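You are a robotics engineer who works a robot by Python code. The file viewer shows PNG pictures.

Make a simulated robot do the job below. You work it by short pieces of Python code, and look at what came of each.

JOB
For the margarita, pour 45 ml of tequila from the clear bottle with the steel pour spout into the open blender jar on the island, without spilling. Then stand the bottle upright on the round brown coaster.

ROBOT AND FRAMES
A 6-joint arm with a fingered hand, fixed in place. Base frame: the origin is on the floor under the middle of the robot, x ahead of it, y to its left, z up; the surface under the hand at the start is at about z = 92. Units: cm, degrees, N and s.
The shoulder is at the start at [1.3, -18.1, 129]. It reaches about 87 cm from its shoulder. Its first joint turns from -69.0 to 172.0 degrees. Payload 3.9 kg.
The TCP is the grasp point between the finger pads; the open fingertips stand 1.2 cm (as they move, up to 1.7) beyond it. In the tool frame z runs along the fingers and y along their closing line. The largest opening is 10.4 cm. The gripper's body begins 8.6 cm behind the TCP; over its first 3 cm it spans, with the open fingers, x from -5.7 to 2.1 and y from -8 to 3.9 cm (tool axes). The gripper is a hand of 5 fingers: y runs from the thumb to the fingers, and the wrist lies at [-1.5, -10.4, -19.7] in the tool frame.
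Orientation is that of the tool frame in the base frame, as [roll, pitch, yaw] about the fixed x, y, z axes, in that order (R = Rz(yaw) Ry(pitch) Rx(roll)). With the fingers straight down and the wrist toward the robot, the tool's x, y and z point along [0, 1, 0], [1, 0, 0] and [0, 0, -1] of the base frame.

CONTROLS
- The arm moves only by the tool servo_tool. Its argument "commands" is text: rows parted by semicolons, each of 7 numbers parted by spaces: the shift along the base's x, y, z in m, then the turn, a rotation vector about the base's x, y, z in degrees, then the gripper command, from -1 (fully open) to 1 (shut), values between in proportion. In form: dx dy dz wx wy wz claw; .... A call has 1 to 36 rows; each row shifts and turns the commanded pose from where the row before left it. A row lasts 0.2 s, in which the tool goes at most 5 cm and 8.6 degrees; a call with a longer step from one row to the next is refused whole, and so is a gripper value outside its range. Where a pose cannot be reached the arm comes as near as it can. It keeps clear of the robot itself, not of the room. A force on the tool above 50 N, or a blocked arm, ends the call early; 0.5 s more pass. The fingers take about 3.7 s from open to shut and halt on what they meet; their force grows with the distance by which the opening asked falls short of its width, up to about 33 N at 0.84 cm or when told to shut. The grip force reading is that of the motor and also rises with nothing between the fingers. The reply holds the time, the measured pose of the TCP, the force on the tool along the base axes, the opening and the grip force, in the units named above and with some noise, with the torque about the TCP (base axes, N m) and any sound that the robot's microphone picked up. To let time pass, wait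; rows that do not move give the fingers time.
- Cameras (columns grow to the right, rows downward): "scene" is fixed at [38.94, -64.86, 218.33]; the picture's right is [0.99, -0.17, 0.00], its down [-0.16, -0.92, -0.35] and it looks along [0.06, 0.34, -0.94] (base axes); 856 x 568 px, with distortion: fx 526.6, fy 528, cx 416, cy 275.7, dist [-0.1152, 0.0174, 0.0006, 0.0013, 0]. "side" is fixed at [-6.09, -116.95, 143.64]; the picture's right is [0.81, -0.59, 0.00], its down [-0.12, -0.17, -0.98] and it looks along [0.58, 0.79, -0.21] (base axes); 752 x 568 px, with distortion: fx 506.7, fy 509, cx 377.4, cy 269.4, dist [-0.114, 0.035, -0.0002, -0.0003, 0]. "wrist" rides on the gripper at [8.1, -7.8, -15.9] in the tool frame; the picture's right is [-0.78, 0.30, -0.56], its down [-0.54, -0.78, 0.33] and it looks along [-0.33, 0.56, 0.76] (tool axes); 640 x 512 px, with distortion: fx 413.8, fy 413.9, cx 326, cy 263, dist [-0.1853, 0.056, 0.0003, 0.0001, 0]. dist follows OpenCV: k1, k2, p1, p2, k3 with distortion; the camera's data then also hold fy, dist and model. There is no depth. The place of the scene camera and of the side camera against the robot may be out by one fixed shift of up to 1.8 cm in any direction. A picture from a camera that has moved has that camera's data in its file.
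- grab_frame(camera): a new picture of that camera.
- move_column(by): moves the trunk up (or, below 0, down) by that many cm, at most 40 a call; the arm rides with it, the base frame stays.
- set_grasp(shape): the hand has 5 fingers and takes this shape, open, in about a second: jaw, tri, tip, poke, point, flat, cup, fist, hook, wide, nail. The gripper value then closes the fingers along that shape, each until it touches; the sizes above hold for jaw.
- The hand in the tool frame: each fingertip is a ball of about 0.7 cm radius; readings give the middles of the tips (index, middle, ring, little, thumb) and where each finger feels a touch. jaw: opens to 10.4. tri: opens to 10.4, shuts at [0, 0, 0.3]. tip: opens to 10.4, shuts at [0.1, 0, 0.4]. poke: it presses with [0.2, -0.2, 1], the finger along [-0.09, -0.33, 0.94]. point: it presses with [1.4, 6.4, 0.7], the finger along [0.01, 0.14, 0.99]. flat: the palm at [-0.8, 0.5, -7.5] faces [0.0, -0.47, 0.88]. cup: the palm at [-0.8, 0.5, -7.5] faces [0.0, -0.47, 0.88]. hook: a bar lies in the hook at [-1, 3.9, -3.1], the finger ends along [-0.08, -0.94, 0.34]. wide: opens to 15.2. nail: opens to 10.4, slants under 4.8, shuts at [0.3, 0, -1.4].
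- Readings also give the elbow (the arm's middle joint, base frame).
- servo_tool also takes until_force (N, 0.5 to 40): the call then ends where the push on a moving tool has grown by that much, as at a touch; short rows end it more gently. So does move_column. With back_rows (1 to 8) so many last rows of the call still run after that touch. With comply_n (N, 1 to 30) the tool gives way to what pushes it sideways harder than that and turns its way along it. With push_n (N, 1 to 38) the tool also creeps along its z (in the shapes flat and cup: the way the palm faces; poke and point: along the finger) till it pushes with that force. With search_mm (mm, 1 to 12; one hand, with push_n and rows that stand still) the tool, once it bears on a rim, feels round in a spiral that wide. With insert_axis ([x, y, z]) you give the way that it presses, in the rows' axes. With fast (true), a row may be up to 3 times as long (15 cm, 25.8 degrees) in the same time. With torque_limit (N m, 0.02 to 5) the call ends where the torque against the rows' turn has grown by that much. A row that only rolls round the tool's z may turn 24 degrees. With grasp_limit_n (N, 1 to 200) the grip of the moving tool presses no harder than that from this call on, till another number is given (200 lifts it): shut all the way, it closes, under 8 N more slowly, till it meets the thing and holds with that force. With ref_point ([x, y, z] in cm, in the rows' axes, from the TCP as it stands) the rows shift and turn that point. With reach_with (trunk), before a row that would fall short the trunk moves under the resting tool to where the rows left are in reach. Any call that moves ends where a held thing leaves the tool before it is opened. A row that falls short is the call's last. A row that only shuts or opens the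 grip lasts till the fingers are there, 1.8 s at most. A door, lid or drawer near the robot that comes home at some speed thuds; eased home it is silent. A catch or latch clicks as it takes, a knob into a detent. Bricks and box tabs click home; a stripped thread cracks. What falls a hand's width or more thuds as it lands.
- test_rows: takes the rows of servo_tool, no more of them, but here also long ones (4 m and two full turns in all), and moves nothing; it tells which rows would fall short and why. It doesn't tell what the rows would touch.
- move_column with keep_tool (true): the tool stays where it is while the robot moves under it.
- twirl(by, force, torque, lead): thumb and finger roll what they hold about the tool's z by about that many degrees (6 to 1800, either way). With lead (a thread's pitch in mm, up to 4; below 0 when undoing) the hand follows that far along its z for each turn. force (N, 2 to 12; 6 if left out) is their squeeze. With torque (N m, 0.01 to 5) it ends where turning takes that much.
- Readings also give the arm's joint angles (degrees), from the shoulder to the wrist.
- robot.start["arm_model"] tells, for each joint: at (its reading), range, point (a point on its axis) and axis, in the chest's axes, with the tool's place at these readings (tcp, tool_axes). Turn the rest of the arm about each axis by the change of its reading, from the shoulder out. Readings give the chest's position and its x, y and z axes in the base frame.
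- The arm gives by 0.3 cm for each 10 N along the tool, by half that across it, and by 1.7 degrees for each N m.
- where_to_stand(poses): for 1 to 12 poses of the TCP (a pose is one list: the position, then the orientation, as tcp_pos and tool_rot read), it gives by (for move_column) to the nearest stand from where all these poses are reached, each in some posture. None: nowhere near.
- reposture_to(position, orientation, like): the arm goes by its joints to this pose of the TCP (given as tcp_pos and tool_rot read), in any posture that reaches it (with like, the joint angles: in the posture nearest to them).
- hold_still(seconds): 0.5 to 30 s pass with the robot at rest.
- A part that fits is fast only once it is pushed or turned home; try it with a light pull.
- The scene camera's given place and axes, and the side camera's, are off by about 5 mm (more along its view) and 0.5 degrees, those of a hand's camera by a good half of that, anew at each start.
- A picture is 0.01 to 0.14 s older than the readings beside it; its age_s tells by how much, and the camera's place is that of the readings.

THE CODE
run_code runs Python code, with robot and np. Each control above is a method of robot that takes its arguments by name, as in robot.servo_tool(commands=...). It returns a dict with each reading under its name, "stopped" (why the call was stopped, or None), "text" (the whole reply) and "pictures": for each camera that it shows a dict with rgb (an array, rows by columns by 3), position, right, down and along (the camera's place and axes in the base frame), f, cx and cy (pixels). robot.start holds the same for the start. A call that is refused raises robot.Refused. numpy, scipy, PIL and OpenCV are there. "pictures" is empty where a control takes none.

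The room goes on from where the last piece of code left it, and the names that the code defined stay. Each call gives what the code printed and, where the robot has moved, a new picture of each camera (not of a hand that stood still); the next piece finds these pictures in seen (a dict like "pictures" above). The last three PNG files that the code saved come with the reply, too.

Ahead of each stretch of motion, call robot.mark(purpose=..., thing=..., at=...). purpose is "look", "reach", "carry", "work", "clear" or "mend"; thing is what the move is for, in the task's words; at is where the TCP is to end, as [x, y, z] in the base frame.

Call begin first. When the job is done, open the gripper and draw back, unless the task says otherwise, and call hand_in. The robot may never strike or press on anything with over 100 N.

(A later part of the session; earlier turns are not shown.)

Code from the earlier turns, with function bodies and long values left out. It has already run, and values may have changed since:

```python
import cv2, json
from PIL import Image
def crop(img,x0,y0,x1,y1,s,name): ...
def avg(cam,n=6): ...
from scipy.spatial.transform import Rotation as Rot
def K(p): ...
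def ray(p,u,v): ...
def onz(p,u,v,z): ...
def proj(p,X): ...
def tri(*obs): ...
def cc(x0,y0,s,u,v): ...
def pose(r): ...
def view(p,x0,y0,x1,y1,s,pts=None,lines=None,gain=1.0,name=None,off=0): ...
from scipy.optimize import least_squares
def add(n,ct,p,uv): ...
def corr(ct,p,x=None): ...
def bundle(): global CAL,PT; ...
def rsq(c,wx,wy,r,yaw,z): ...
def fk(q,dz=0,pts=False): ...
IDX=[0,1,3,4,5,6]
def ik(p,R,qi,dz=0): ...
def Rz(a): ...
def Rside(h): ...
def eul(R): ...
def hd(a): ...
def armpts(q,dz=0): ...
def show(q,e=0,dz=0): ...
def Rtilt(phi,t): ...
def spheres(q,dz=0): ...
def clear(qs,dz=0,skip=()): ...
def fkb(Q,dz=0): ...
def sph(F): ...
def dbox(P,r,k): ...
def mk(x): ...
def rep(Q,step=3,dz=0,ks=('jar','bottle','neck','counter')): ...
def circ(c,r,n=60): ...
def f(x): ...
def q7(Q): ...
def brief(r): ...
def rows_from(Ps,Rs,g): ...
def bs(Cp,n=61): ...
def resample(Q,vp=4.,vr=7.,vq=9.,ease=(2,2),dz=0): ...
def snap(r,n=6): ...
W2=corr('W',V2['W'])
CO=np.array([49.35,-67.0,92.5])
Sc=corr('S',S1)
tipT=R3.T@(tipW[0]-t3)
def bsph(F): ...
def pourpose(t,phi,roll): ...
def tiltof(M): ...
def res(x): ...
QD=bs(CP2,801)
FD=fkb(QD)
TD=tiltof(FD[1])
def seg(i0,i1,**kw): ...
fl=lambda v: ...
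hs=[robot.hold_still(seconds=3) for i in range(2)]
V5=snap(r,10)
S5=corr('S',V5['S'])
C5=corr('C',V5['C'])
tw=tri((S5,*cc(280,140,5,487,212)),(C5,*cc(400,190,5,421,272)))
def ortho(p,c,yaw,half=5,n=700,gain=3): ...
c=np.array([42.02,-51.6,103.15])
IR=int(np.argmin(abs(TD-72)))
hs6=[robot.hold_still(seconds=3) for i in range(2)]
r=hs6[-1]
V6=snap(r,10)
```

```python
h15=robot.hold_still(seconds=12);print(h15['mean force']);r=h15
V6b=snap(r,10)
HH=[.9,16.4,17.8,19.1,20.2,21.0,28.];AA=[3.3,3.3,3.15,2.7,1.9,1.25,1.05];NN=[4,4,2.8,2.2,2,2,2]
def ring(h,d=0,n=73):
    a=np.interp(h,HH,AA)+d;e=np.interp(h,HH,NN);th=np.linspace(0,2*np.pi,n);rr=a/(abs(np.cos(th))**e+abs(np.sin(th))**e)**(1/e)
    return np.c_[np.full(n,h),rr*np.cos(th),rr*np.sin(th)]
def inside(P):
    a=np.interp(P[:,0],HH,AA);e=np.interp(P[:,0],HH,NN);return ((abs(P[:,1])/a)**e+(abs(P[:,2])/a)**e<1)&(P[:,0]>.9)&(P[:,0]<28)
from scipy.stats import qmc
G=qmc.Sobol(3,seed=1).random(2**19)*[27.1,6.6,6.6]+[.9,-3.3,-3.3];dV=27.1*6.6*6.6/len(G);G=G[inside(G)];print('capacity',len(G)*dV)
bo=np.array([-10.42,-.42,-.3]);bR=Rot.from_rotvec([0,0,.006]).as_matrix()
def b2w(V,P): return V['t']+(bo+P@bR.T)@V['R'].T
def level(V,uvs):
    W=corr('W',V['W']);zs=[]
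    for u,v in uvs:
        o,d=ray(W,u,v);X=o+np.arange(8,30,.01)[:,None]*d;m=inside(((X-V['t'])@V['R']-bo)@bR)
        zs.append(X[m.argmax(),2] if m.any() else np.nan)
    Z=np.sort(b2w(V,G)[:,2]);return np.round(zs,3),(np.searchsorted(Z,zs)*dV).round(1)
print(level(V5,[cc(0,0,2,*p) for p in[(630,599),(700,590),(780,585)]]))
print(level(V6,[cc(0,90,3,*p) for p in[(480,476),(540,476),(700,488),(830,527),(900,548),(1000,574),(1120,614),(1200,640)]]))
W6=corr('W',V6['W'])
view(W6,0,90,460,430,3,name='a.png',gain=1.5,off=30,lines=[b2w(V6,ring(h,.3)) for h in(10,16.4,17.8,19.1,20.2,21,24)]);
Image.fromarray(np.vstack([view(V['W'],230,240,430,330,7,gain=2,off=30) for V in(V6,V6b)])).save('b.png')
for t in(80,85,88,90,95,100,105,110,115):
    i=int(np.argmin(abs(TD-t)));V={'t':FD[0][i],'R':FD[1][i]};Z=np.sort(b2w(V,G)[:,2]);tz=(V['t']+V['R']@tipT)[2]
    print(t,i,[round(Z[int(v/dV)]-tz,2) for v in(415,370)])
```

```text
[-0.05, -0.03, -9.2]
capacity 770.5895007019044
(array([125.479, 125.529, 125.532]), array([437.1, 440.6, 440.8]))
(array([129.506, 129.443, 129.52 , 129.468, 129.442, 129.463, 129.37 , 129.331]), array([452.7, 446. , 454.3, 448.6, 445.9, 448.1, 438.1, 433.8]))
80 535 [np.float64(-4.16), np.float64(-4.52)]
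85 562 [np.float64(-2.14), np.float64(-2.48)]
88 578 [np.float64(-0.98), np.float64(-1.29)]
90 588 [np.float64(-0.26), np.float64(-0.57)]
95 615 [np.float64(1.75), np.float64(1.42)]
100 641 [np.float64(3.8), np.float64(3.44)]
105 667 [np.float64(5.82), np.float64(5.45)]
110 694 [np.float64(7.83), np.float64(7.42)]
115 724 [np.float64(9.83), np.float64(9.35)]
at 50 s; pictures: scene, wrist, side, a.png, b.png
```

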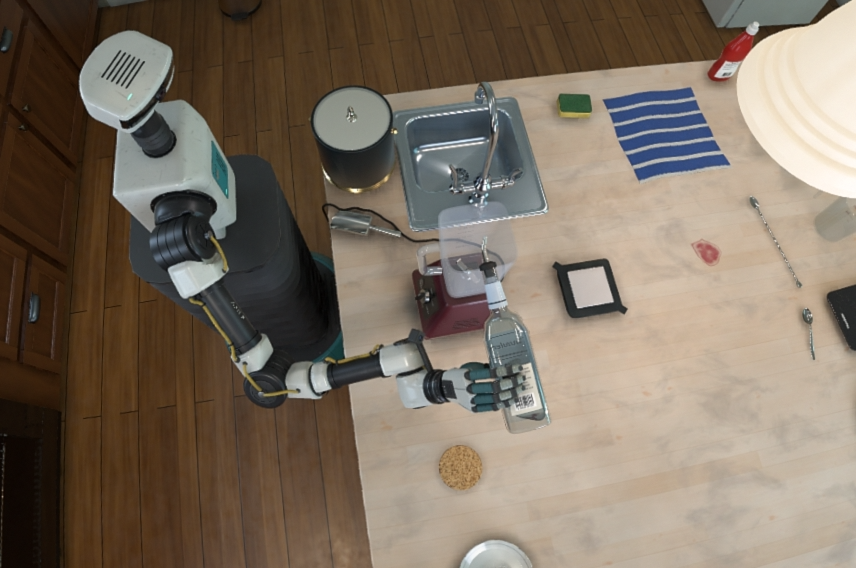

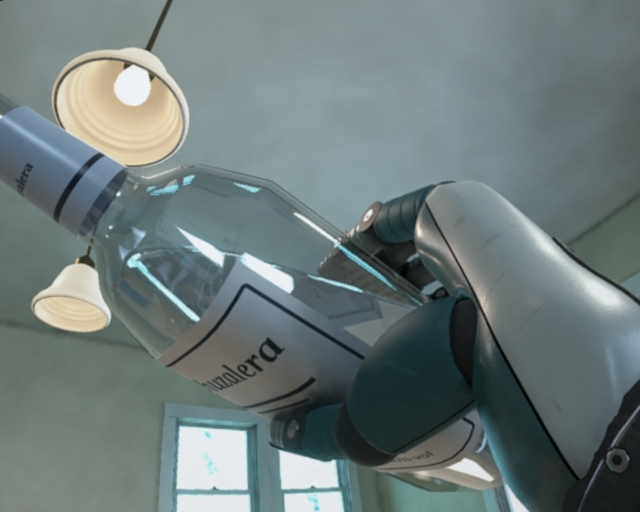

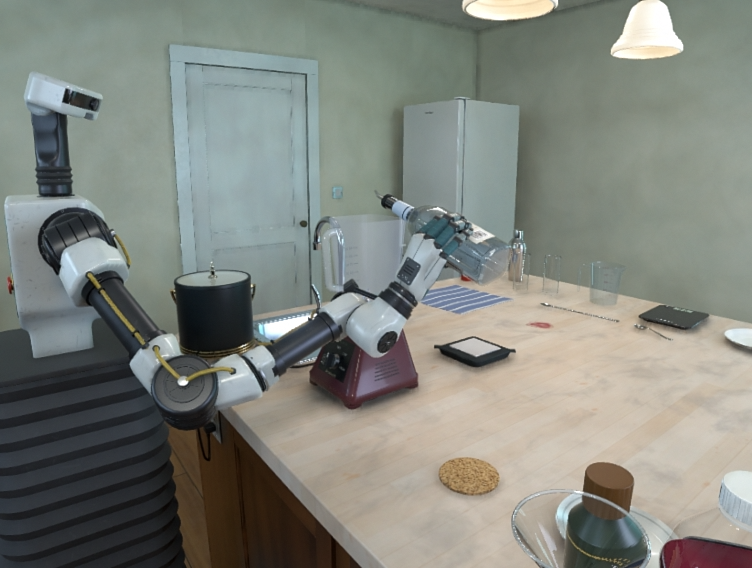

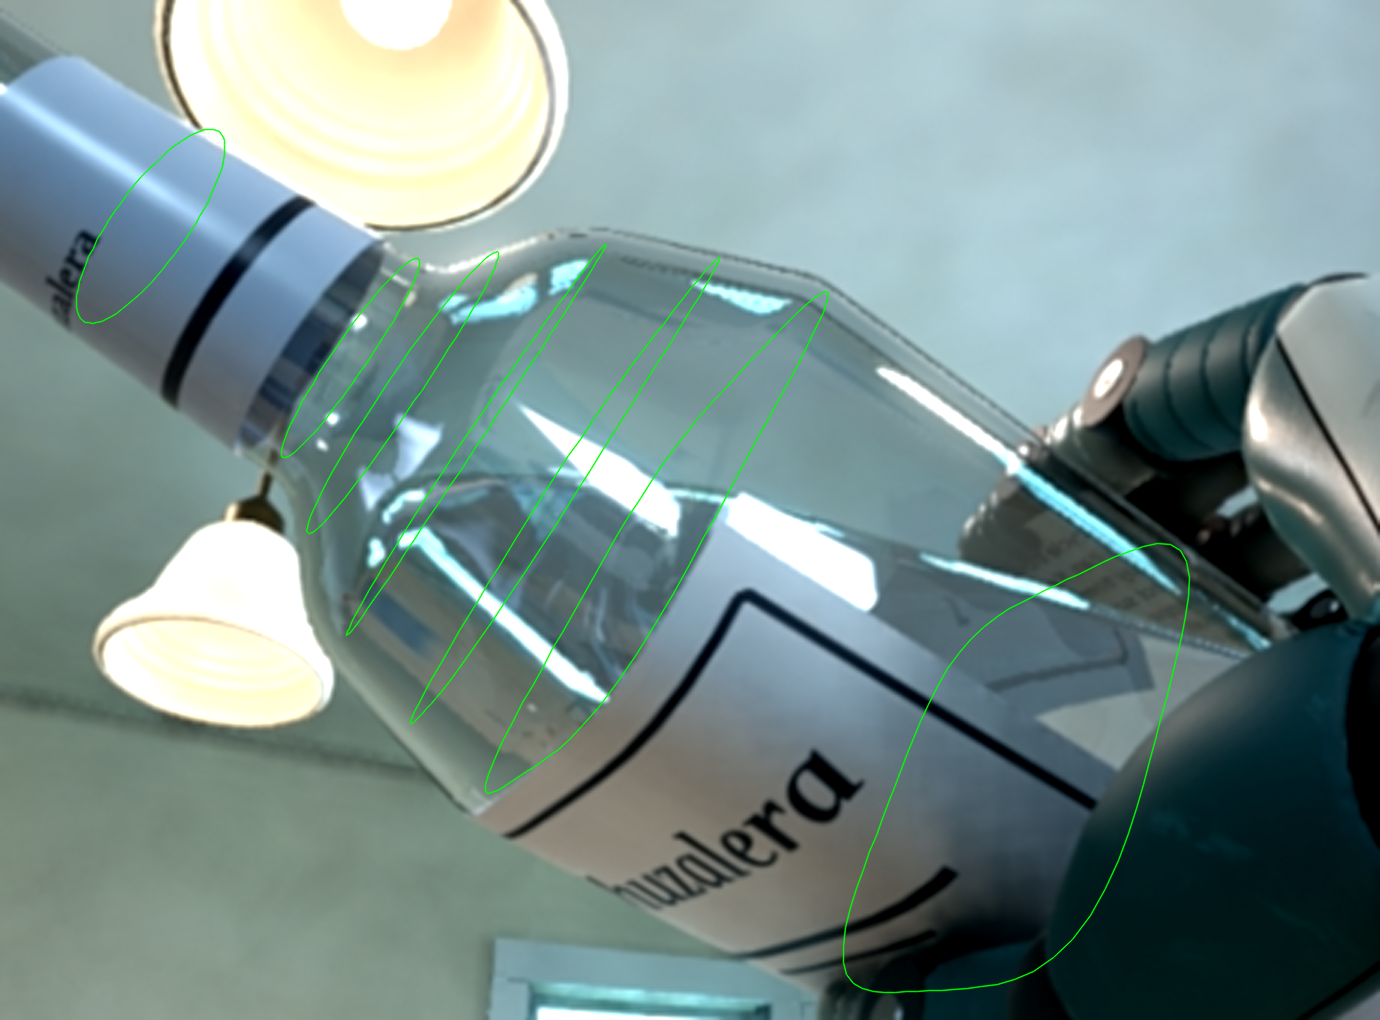

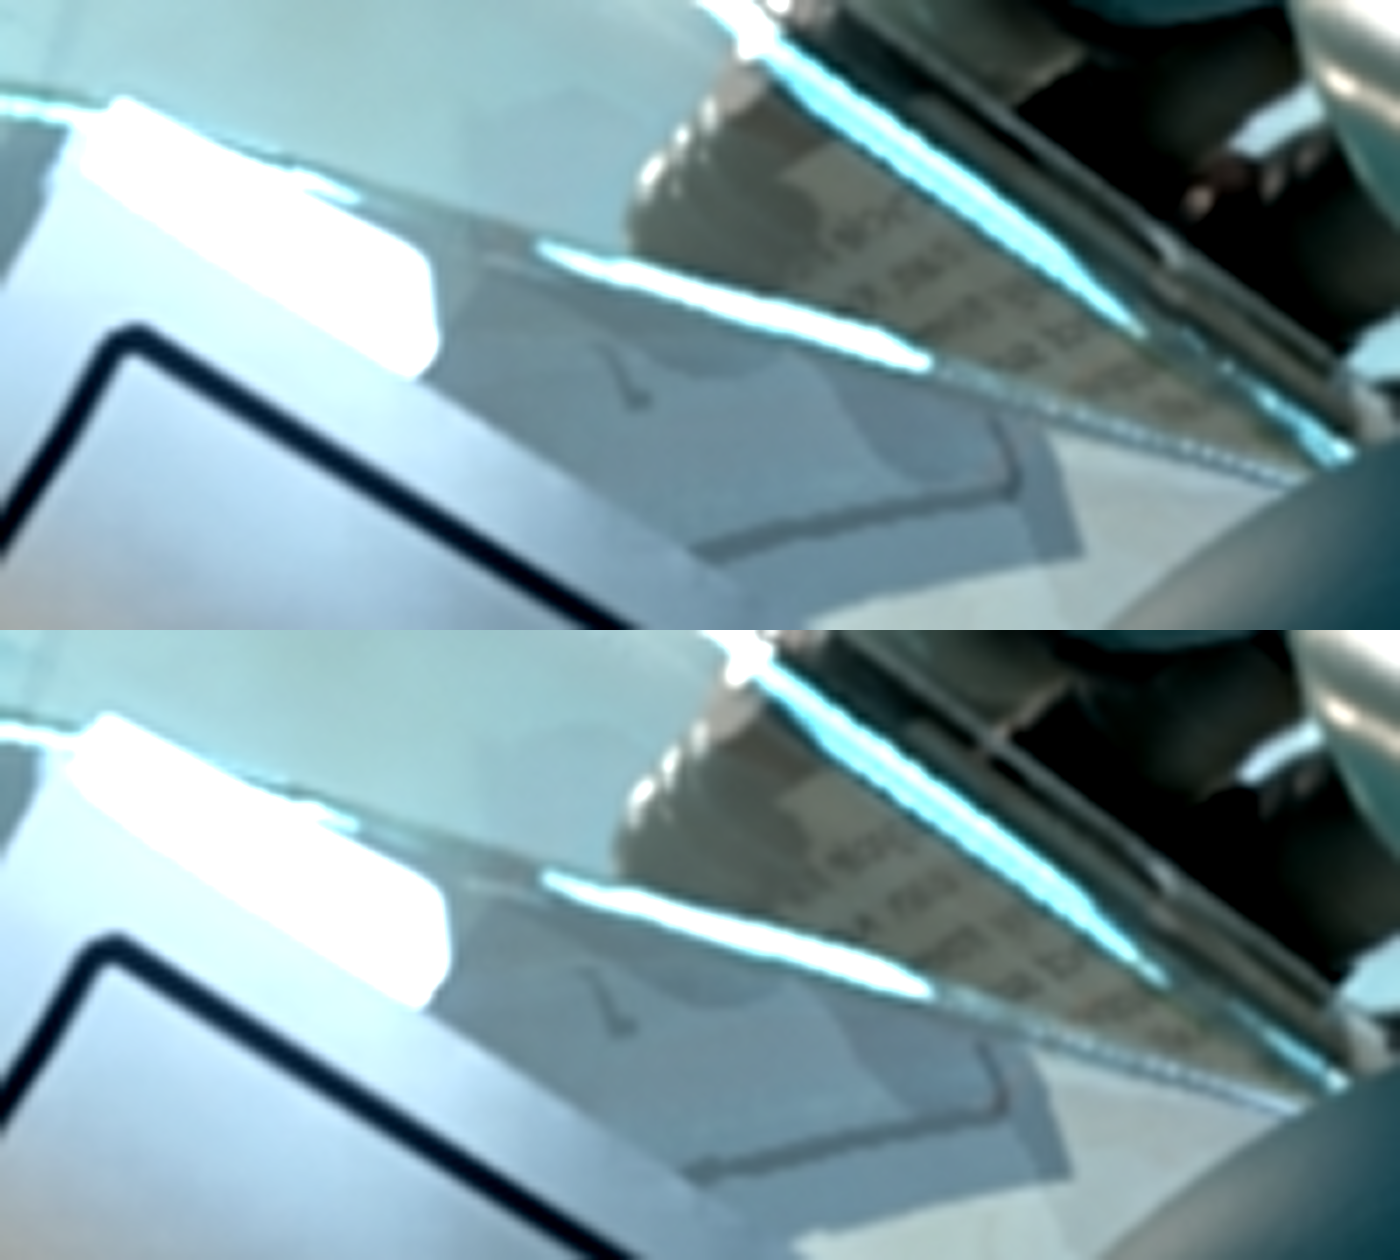

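```python
def pulse(tmax,nhold):
    i1=int(np.argmin(abs(TD-tmax)));Qs=resample(QD[IR:i1+1],vp=3,vr=6,vq=11,ease=(1,1))
    Qs=np.vstack([Qs,[Qs[-1]]*nhold,Qs[::-1][1:]]) if nhold else np.vstack([Qs,Qs[::-1][1:]])
    F=fkb(Qs);t=tiltof(F[1]);tt=np.interp(np.arange(0,len(t)-1,.02),np.arange(len(t)),t);h=np.maximum(0,tt-90.7)/19.3
    return rows_from(F[0],F[1],1),t.round(1),[round(float(v.sum()*.004),2) for v in((h>0),np.sqrt(h),h)]
rw,t,te=pulse(110,3);print(len(rw),t,te)
tA=r['time'];r=robot.servo_tool(commands='; '.join(rw));brief(r);print('dur',r['time']-tA)
r=robot.hold_still(seconds=2);print(r['text'])
V7=snap(r,10)
Image.fromarray(np.vstack([view(V['W'],100,220,430,340,5,gain=1.6,off=30) for V in(V6b,V7)])).save('a.png')
Image.fromarray(np.hstack([view(V['C'],400,190,580,400,4) for V in(V6b,V7)])).save('b.png')
```

```text
21 [ 72.   73.9  77.6  81.4  85.5  90.2  95.8 101.4 107.1 110.  110.  110.  110.  107.1 101.4  95.8  90.2  85.5  81.4  77.6  73.9  72. ] [2.16, 1.7, 1.46]
{'stopped': None, 'time': 54.7, 'tcp_pos': [58.55, -51.92, 129.19], 'tool_rot': [75.6, -18.9, 96.0], 'ft_force': [-0.2, 0.3, -9.0], 'moment': [0.1, -0.02, 0.02], 'opening': 5.59, 'grip_force': 32.9, 'fingertips': [[0.42, 3.59, 0.49], [-1.11, 3.61, 0.32], [-2.79, 3.67, -0.03], [-4.33, 3.77, -1.21], [-0.01, -4.34, 0.26]], 'touch': [[0.47, 3.23, 0.28], [-1.1, 3.09, 0.39], [-2.86, 3.19, 0.02], [-4.25, 3.38, -1.27], [-0.03, -4.0, 0.34]], 'joint angles': [19.6, 47.3, 0.0, 91.6, 70.2, 31.1, -3.9], "joints allow a turn about the tool's z of": [60.0, -260.0], 'trunk travel left (down, up)': [-39.2, 6.5], 'chest position': [-2.34, -0.7, 128.9]}
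dur 4.800000000000004
time: 56.7
tcp_pos: [58.56, -51.97, 129.16]
tool_rot: [75.7, -18.8, 96.0]
ft_force: [0.8, 0.8, -9.7]
mean force: [-0.05, 0.14, -8.94]
moment: [0.1, 0.01, -0.01]
opening: 5.59
grip_force: 33.4
shape: jaw
fingertips: [[0.53, 3.47, 0.45], [-1.11, 3.61, 0.32], [-2.81, 3.58, 0.03], [-4.33, 3.77, -1.21], [0.03, -4.56, 0.3]]
touch: [[0.51, 3.17, 0.44], [-1.08, 3.15, 0.36], [-2.78, 3.17, -0.02], [-4.38, 3.3, -1.08], [-0.06, -3.99, 0.35]]
joint angles: [19.6, 47.4, 0.0, 91.4, 69.7, 31.0, -3.5]
elbow: [11.33, -42.68, 108.82]
trunk travel left (down, up): [-39.2, 6.5]
chest position: [-2.35, -0.7, 128.9]
chest axes: [[0.9999, 0.0001, -0.0142], [0.0, 1.0, 0.0049], [0.0142, -0.0049, 0.9999]]
at 57 s; pictures: scene, wrist, side, a.png, b.png
```

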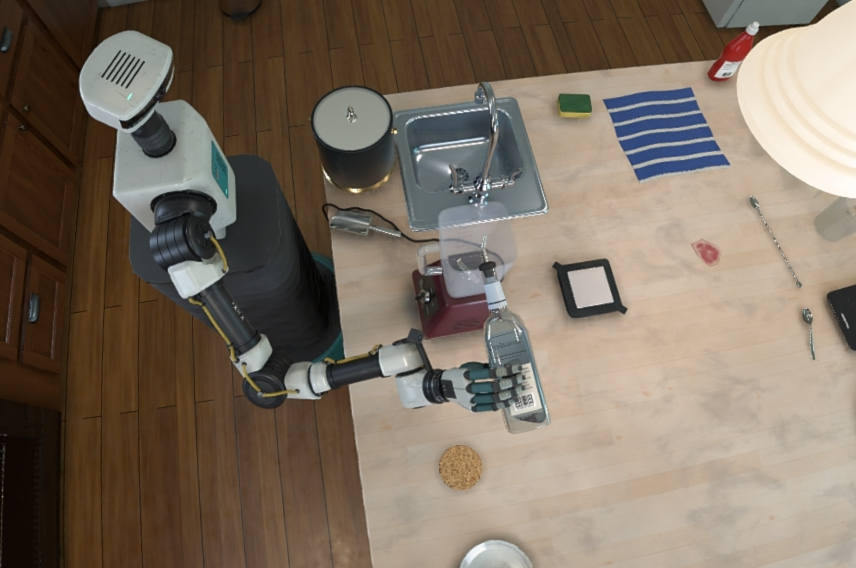

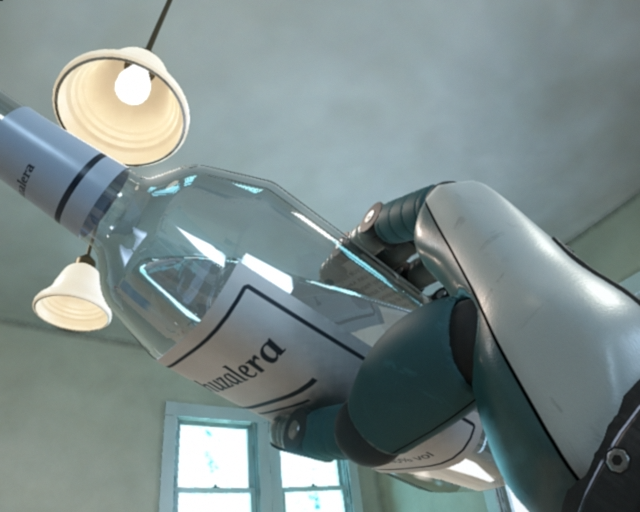

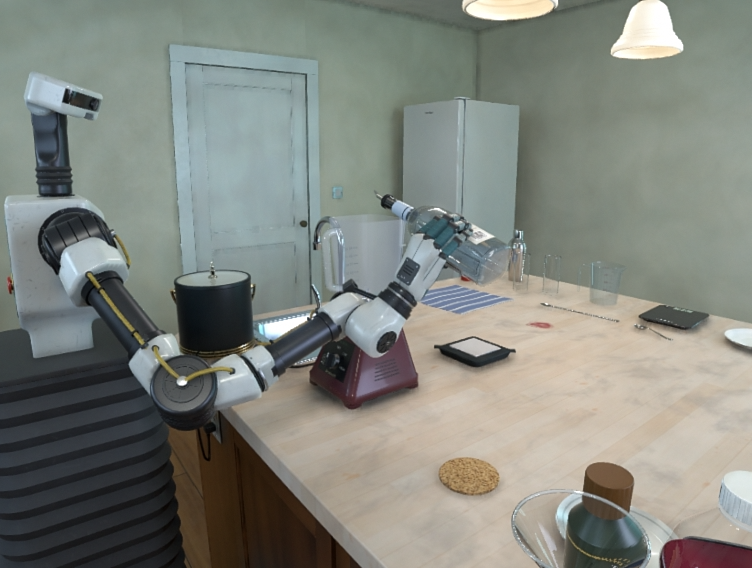

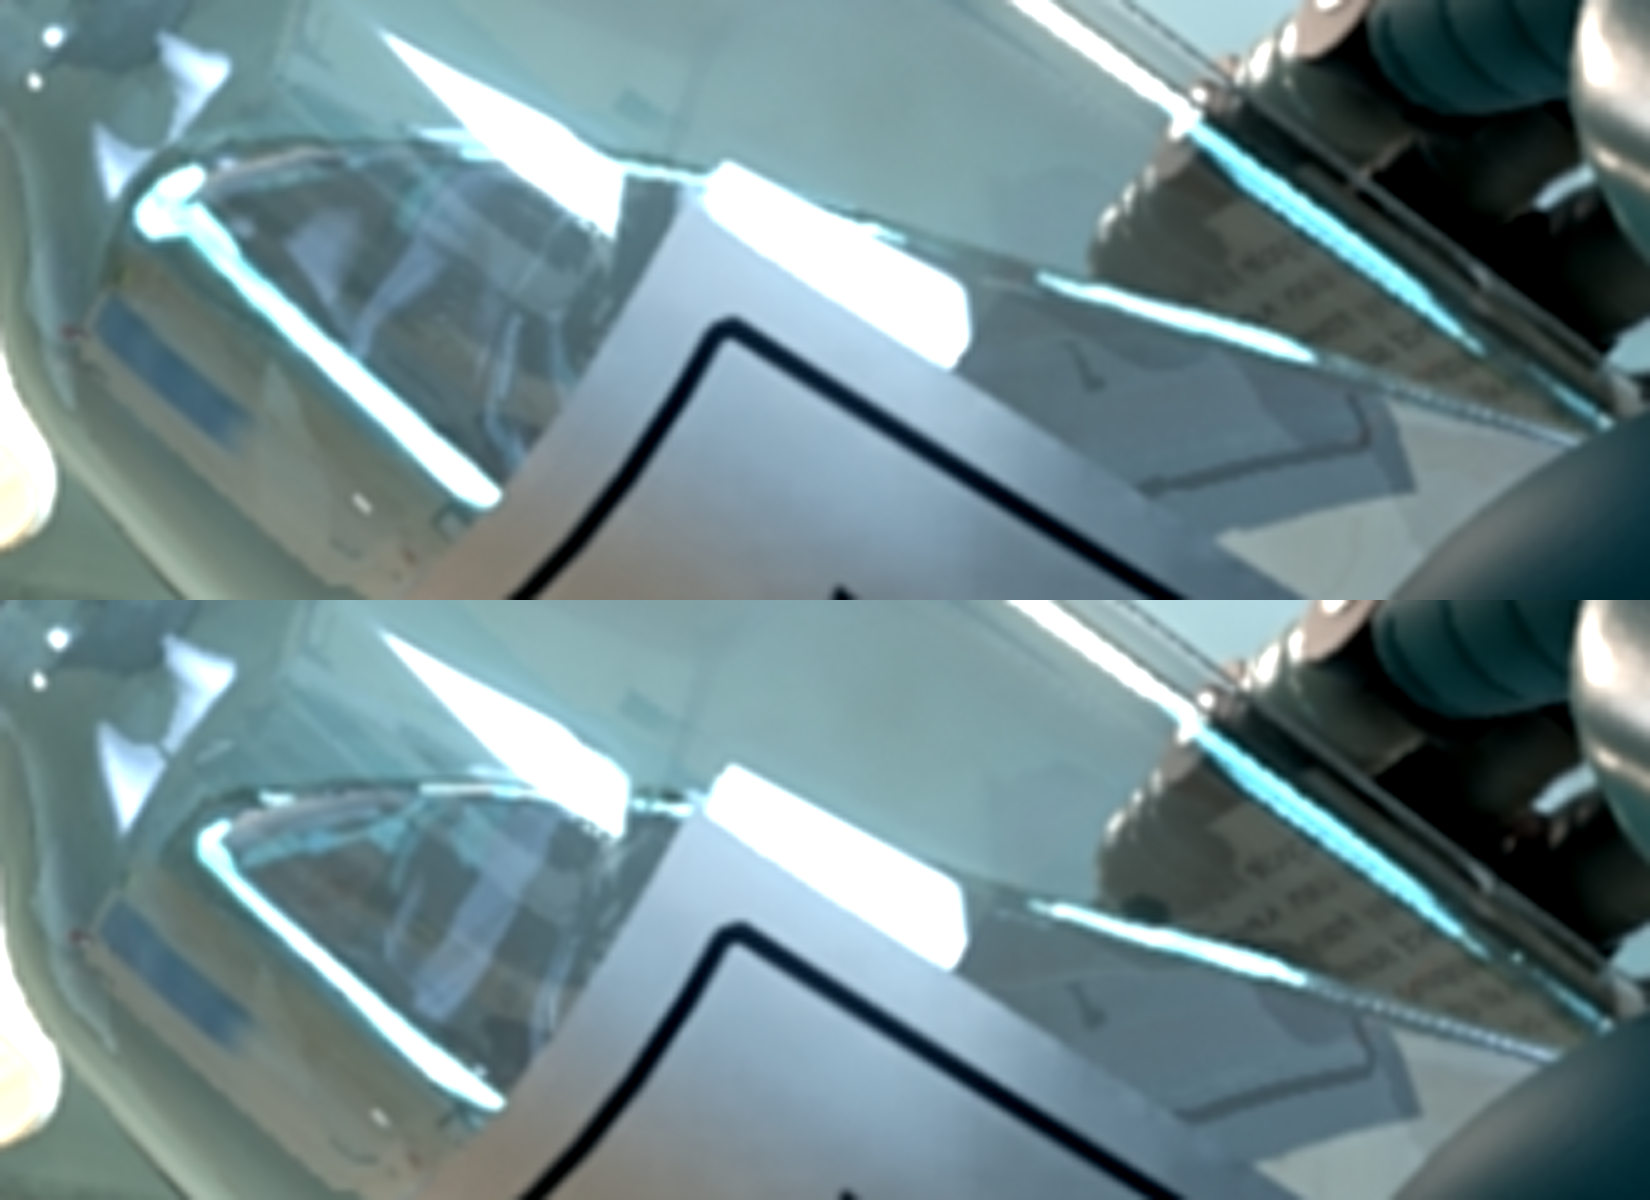

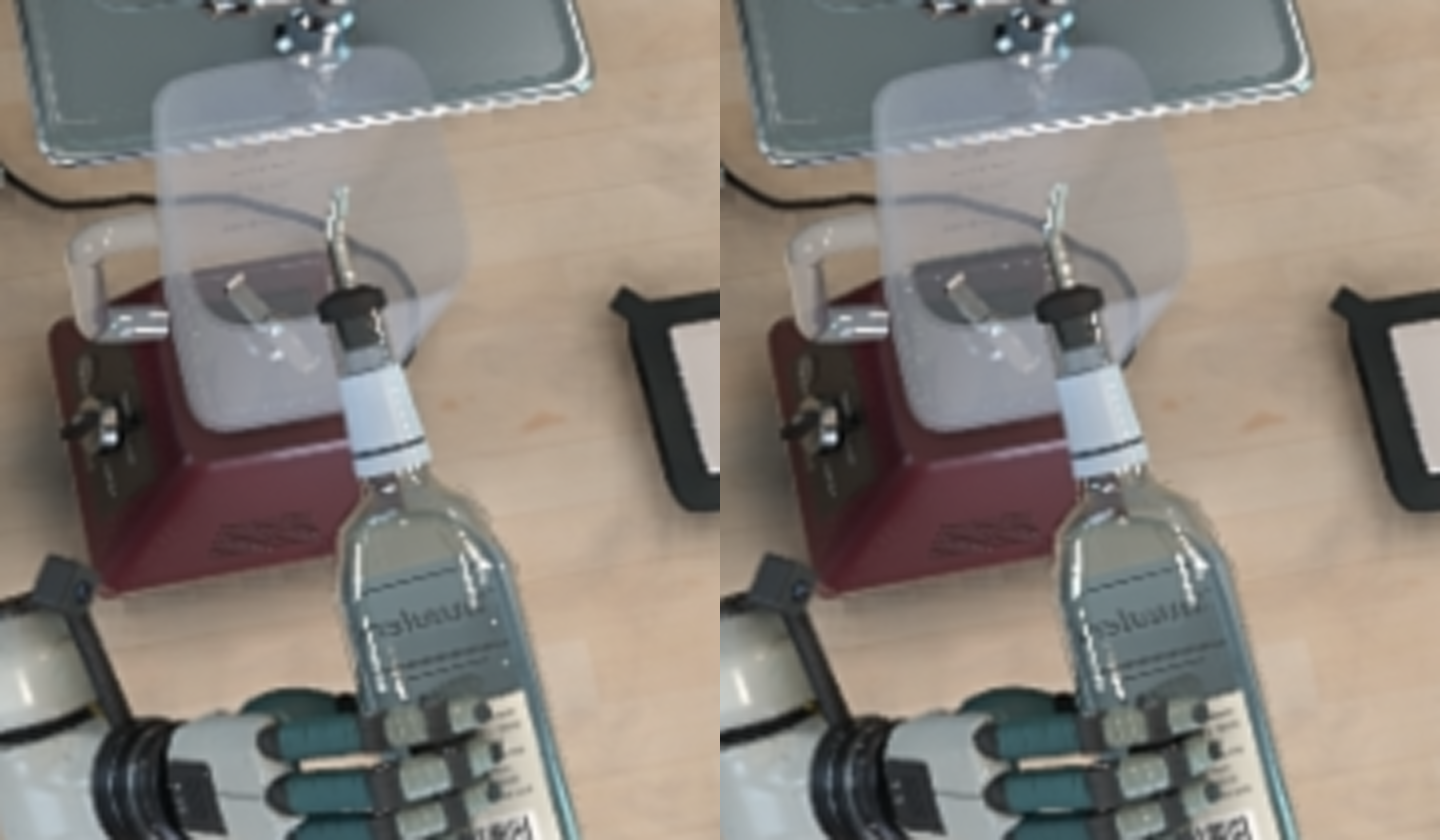

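```python
from scipy.ndimage import gaussian_filter, map_coordinates
def gray(V): return np.asarray(V['W']['rgb'],np.float32).mean(2)
def bp(V,s): g=np.log(gray(V)+15);return gaussian_filter(g,s)-gaussian_filter(g,s*2.5)
Wt=corr('W',V6b['W']);Wt=dict(Wt);Wt['position']=V6b['R'].T@(Wt['position']-V6b['t'])
for k in('right','down','along'): Wt[k]=V6b['R'].T@Wt[k]
def hit(u,v,o_b,R_b,d=0):
    o,dr=ray(Wt,u,v);X=(o+np.arange(8,28,.005)[:,None]*dr-o_b)@R_b
    a=np.interp(X[:,0],HH,AA)+d;e=np.interp(X[:,0],HH,NN);m=(abs(X[:,1])/a)**e+(abs(X[:,2])/a)**e<1
    return X[m.argmax()] if m.any() else None
mask=np.zeros((512,640),np.uint8)
cv2.fillPoly(mask,[np.array([(244,275),(362,350),(340,395),(262,408),(168,368),(205,335)])],1)
cv2.fillPoly(mask,[np.array([(12,155),(45,150),(92,156),(100,172),(66,215),(45,205),(12,185)])],1)
b0=bp(V6b,1.2);gy,gx=np.gradient(b0);vs,us=np.nonzero((np.hypot(gx,gy)>.03)&(mask>0));sel=np.random.default_rng(0).choice(len(us),1200,replace=False)
FP=[];FU=[]
for u,v in zip(us[sel],vs[sel]):
    X=hit(u,v,bo,bR,.38)
    if X is not None: FP.append(X);FU.append((u,v))
FP=np.array(FP);FU=np.array(FU)
def bpose(x):
    Rn=Rot.from_rotvec(x[3:]/20).as_matrix()@bR;c=np.array([12,0,0.]);return bo+bR@c+x[:3]-Rn@c,Rn
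def track(V):
    x=np.zeros(6)
    for s in(3,1.2):
        ref=bp(V6b,s)[FU[:,1],FU[:,0]];im=bp(V,s)
        def f(x):
            o,Rn=bpose(x);uv=proj(Wt,o+FP@Rn.T);return np.r_[(map_coordinates(im,[uv[:,1],uv[:,0]],order=1)-ref)/.05,x/.15]
        x=least_squares(f,x,x_scale=.1,diff_step=None).x
    return x
def edge(V,cols,v0):
    g=gaussian_filter(np.asarray(V['W']['rgb'],np.float32)[...,2],.6);out=[]
    for u in cols:
        vv=v0(u)+np.arange(-4,4,.05);du=np.arange(-3,4)
        pr=np.mean([map_coordinates(g,[vv+.3*d,np.full(len(vv),u+d)],order=3) for d in du],0);out.append((u,vv[np.gradient(pr).argmax()]))
    return out
def vol(V,uvs,x=None):
    x=track(V) if x is None else x;o,Rn=bpose(x);up=Rn.T@V['R'][2];Z=np.sort(G@up)
    return x.round(3),np.array([np.searchsorted(Z,hit(u,v,o,Rn)@up-.1)*dV for u,v in uvs]).round(1)
cols=[322,332,342,352,385,395,403]
for n,V,dv in[('V6',V6,0),('V6b',V6b,0),('V7',V7,5)]:
    e=edge(V,cols,lambda u:278+(u-322)*.31+dv+(u>380)*1.5);x,v=vol(V,e);V['vol']=v;print(n,np.round([a[1] for a in e],2),x,v,v.mean().round(1))
print(V6b['vol']-V7['vol'])
d=np.abs(V7['C']['rgb']-V6b['C']['rgb']).mean(2);Image.fromarray(np.clip(cv2.resize(d[170:450,360:620],None,fx=4,fy=4)*12,0,255).astype(np.uint8)).save('a.png')
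```

```text
V6 [277.7  280.7  283.15 286.   302.38 304.98 307.01] [-0.085 -0.005 -0.01   0.012  0.101 -0.209] [439.7 439.  440.6 440.7 406.3 407.7 409.2] 426.2
V6b [277.45 280.35 282.85 285.65 296.93 300.38 302.96] [ 0.     0.     0.    -0.    -0.     0.001] [439.2 438.8 440.1 440.  431.7 429.6 429.5] 435.6
V7 [283.25 285.5  288.05 290.7  302.08 305.08 307.61] [-0.051 -0.005  0.003 -0.006  0.021  0.019] [419.  420.8 421.4 421.4 409.6 408.7 407.4] 415.5
[20.2 18.  18.7 18.6 22.1 20.9 22.1]
at 57 s; pictures: a.png
```

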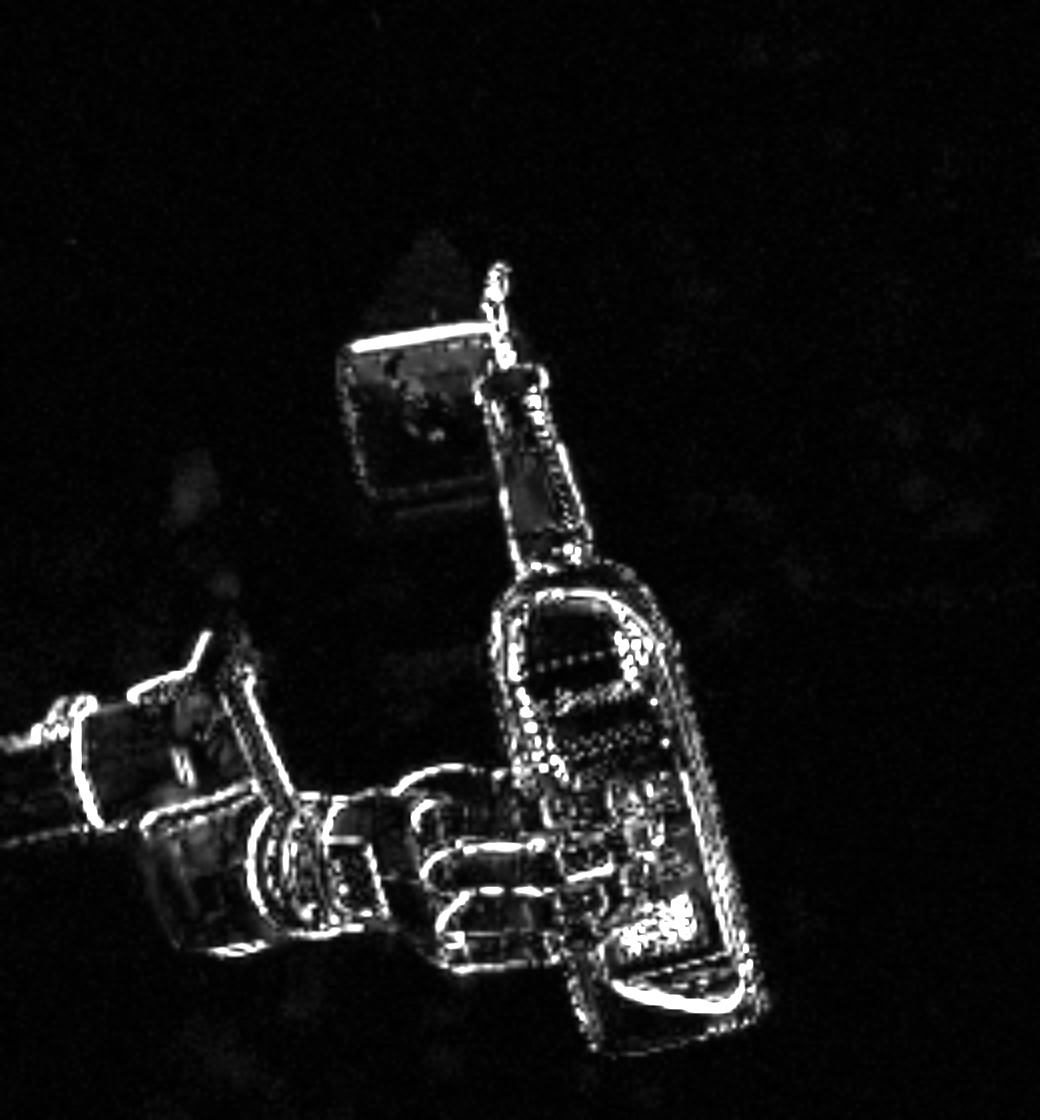

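```python
rw,t,te=pulse(110,6);print(te)
tA=r['time'];r=robot.servo_tool(commands='; '.join(rw));brief(r);print('dur',r['time']-tA)
r=robot.hold_still(seconds=6);print(r['mean force'])
V8=snap(r,10)
e=edge(V8,cols,lambda u:278+(u-322)*.29+11.5+(u>380)*1.5);x,v=vol(V8,e);V8['vol']=v;print(np.round([a[1] for a in e],2),x,v,V6b['vol']-v)
Image.fromarray(np.vstack([view(V['W'],100,220,430,340,5,gain=1.6,off=30) for V in(V6b,V8)])).save('a.png')
d=np.abs(V8['C']['rgb']-V6b['C']['rgb']).mean(2);Image.fromarray(np.clip(cv2.resize(d[170:450,360:620],None,fx=3,fy=3)*12,0,255).astype(np.uint8)).save('b.png')
```

```text
[2.76, 2.3, 2.06]
{'stopped': None, 'time': 62.0, 'tcp_pos': [58.56, -52.05, 129.22], 'tool_rot': [75.8, -19.1, 95.6], 'ft_force': [-0.4, -0.1, -8.1], 'moment': [0.05, 0.01, 0.02], 'opening': 5.6, 'grip_force': 33.1, 'fingertips': [[0.53, 3.47, 0.45], [-1.11, 3.61, 0.32], [-2.86, 3.77, -0.04], [-4.33, 3.77, -1.21], [0.03, -4.56, 0.3]], 'touch': [[0.45, 3.06, 0.34], [-1.03, 3.09, 0.49], [-2.86, 3.16, 0.04], [-4.31, 3.26, -1.15], [0.01, -4.0, 0.41]], 'joint angles': [19.4, 47.6, 0.0, 91.9, 71.4, 31.2, -4.9], "joints allow a turn about the tool's z of": [60.0, -260.0], 'trunk travel left (down, up)': [-39.2, 6.5], 'chest position': [-2.36, -0.69, 128.9]}
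dur 5.299999999999997
[0.01, 0.0, -8.63]
[288.95 291.1  293.65 296.25 307.07 310.12 312.39] [-0.028 -0.013 -0.003 -0.016  0.105 -0.018] [390.  392.2 392.6 392.7 382.6 380.8 380.3] [49.2 46.6 47.5 47.3 49.1 48.8 49.2]
at 68 s; pictures: scene, wrist, side, a.png, b.png
```

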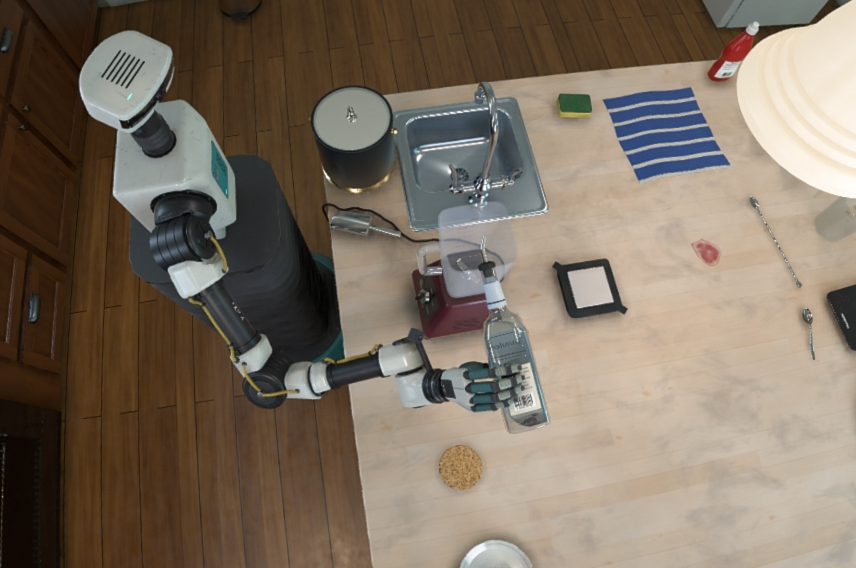

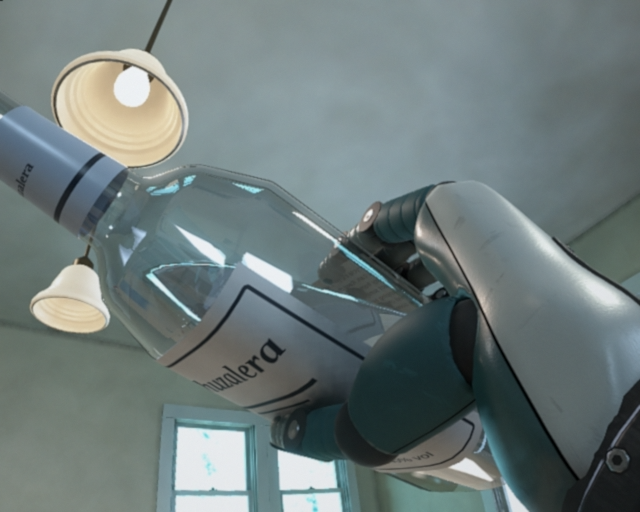

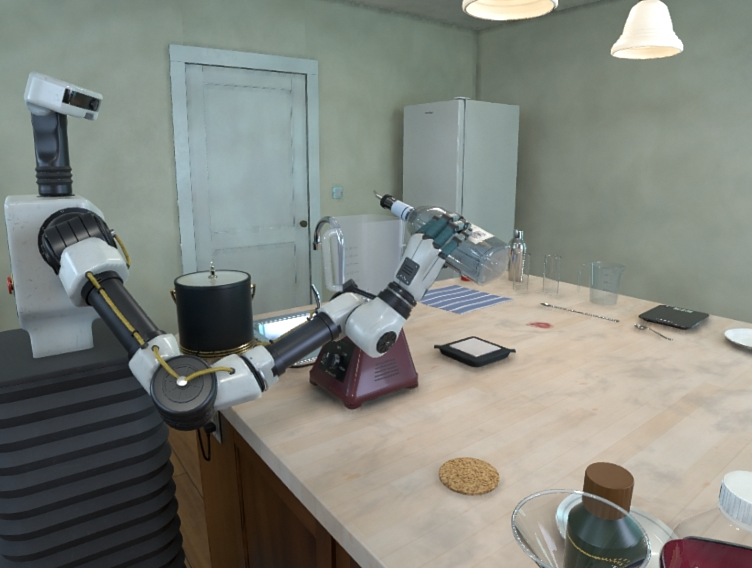

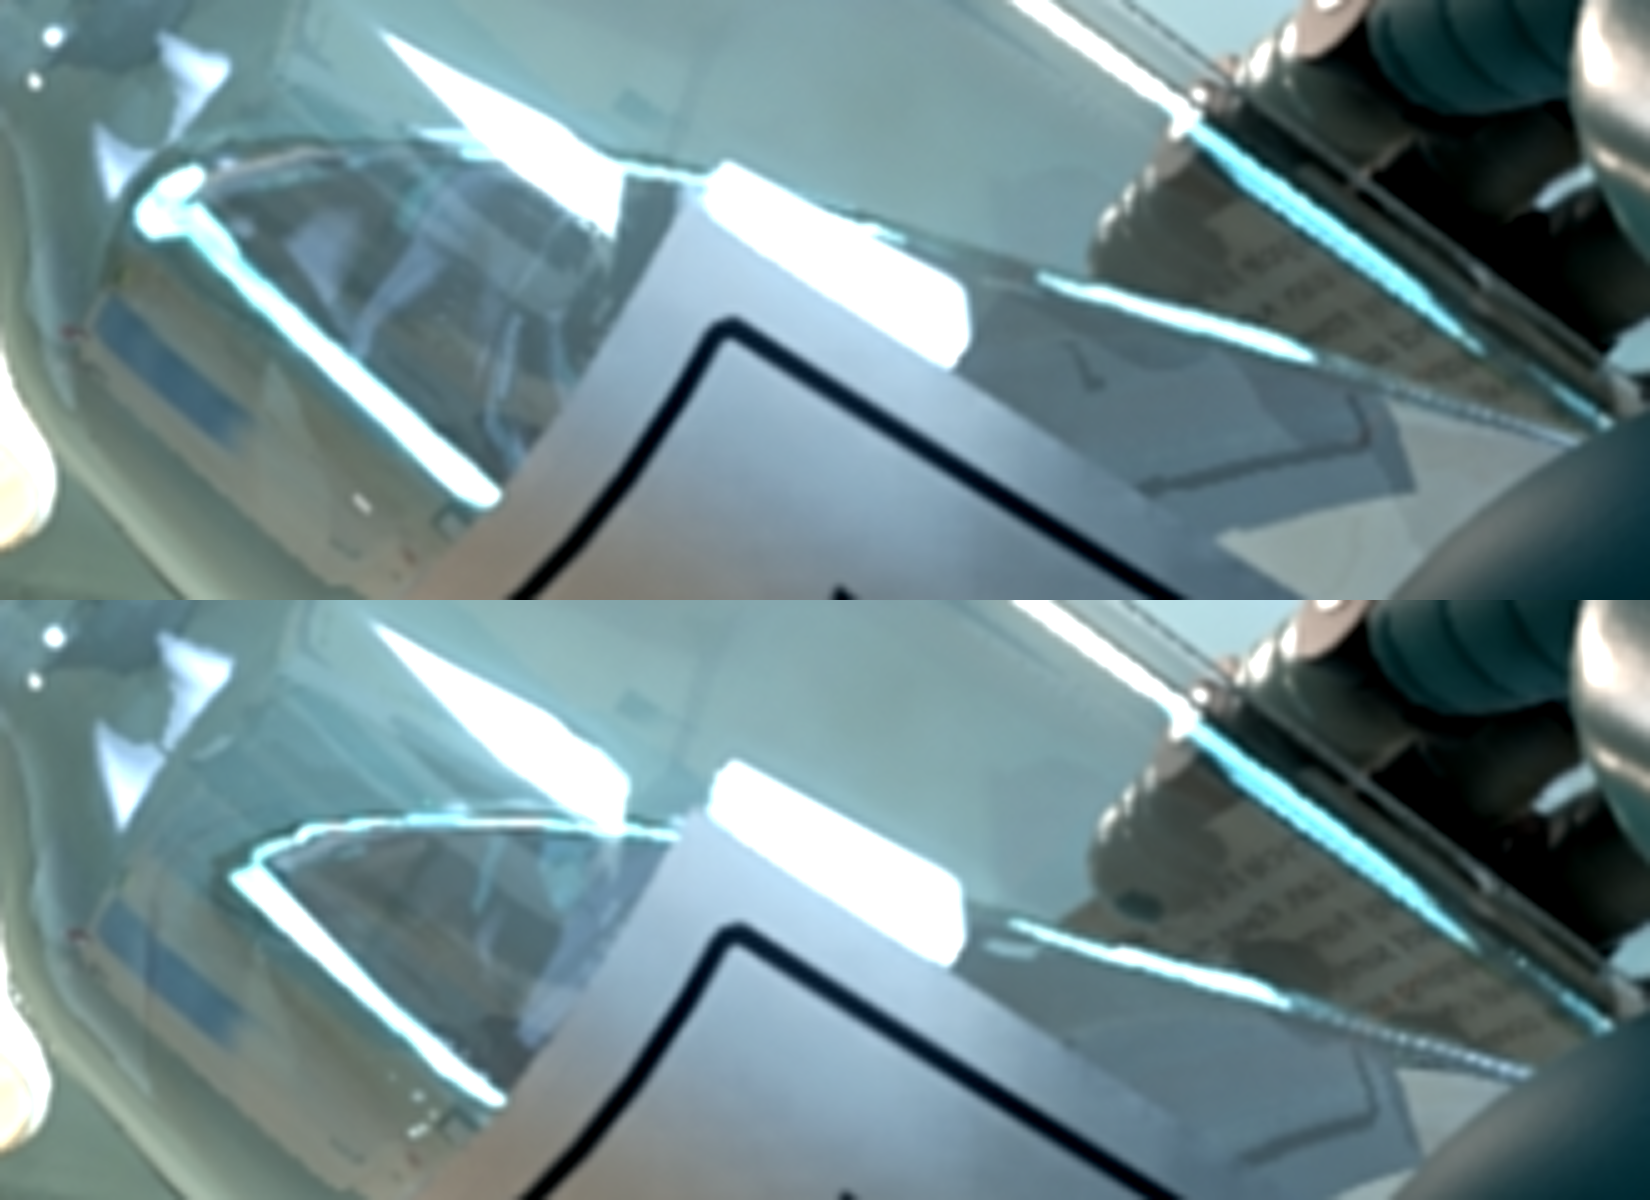

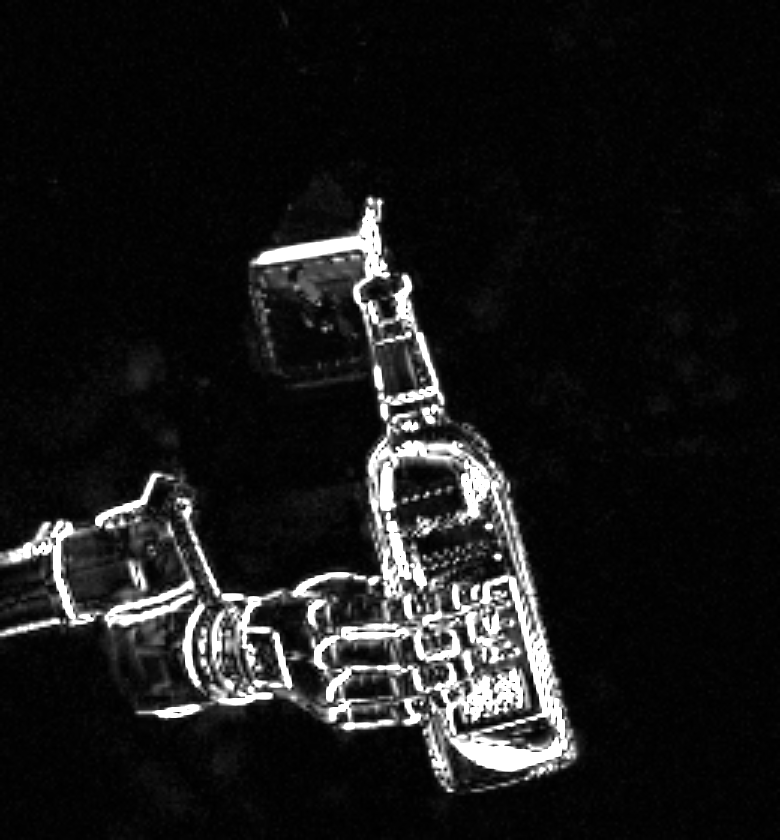

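```python
t8,R8=pose(r);Q8=np.array(r['joint angles'])[IDX]
Rc=Rside(-15);pc=CO-Rc@np.array([-10.42,-.22,-.3])
qa,e1=ik(pc+[0,0,1.5],Rc,[4,54,0,83,144,52,1]);qb,e2=ik(pc+[0,0,5],Rc,qa);qc_,e3=ik(pc+[.8,1.5,10.5],Rtilt(90,5)@Rside(-14),qb)
qm,e4=ik(np.array([54.,-58.5,120.5]),FD[1][280],q7(QD[280]))
qn,e5=ik(np.array([57.,-53.2,125.8]),FD[1][400],q7(QD[400]))
Qp=bs(np.array([Q8,qn[IDX],qm[IDX],qc_[IDX],qb[IDX],qa[IDX]]),300);Qs=resample(Qp,vp=2.4,vr=5,vq=9,ease=(2,3));F=fkb(Qs)
w=np.linspace(1,0,len(Qs));Ps=F[0]+w[:,None]*(t8-F[0][0]);dr=Rot.from_matrix(R8@F[1][0].T).as_rotvec();Rs=Rot.from_rotvec(w[:,None]*dr).as_matrix()@F[1]
cl={k:(round(float(dbox(*sph(F),k).min()),1),round(float(dbox(*bsph(F),k).min()),1)) for k in('jar','handle','base')}
rw=rows_from(Ps,Rs,1);tt=robot.test_rows(commands='; '.join(rw))['text']
print(len(rw),max(e1,e2,e3,e4,e5),F[5].min().round(2),cl,tt,np.c_[Ps,tiltof(Rs)][::3].round(1))
if tt.startswith('every row') and min(min(v) for v in cl.values())>2 and F[5].min()>.2:
    robot.mark(purpose='carry',thing='tequila bottle, onto the round brown coaster',at=fl(pc))
    r=robot.servo_tool(commands='; '.join(rw));brief(r);V9=snap(r,6);print(pc)
    x=track(V9);o,Rn=bpose(x);print(x.round(2),'base',V9['t']+V9['R']@o,'axis',V9['R']@Rn[:,0])
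    Image.fromarray(np.hstack([view(V9['S'],400,250,540,510,4),view(V9['C'],400,400,530,530,8)])).save('a.png')
```

```text
20 1.0811007220240999e-11 0.37 {'jar': (9.5, 3.0), 'handle': (12.5, 8.6), 'base': (9.1, 20.7)} every row is in reach
fingertips at the last pose, as now bent (base frame): [[49.1, -70.8, 105.0], [49.1, -70.9, 103.3], [48.7, -70.8, 101.6], [47.5, -70.5, 100.1], [51.1, -63.0, 104.4]] [[ 58.5 -52.  129.2  71.4]
 [ 57.6 -53.3 127.6  62.6]
 [ 56.3 -55.6 124.1  48.3]
 [ 54.7 -58.8 120.4  34.1]
 [ 52.8 -62.3 116.6  19.9]
 [ 50.8 -65.8 112.    6.1]
 [ 49.6 -67.4 106.1   0.4]]
{'stopped': None, 'time': 73.2, 'tcp_pos': [49.71, -67.32, 104.4], 'tool_rot': [-11.3, -89.8, 176.5], 'ft_force': [0.9, 0.4, -8.8], 'moment': [-0.02, -0.04, 0.04], 'opening': 5.54, 'grip_force': 32.8, 'fingertips': [[0.46, 3.71, 0.33], [-1.12, 3.7, 0.46], [-2.77, 3.75, 0.0], [-4.35, 3.89, -1.12], [-0.06, -4.34, 0.32]], 'touch': [[0.48, 3.3, 0.36], [-1.04, 3.24, 0.39], [-2.83, 3.26, -0.05], [-4.24, 3.42, -0.96], [-0.11, -3.88, 0.29]], 'joint angles': [-1.7, 61.3, 0.0, 86.9, 147.6, 49.3, 5.5], "joints allow a turn about the tool's z of": [10.0, -90.0], 'trunk travel left (down, up)': [-39.2, 6.5], 'chest position': [-2.54, -0.72, 128.88]}
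[ 49.58283756 -67.2901494  102.92      ]
[-0.15  0.12 -0.05 -0.02  0.41 -0.16] base [ 49.70289585 -67.09458695  93.8276252 ] axis [-0.02284684  0.00723485  0.9997128 ]
at 73 s; pictures: scene, wrist, side, a.png
```

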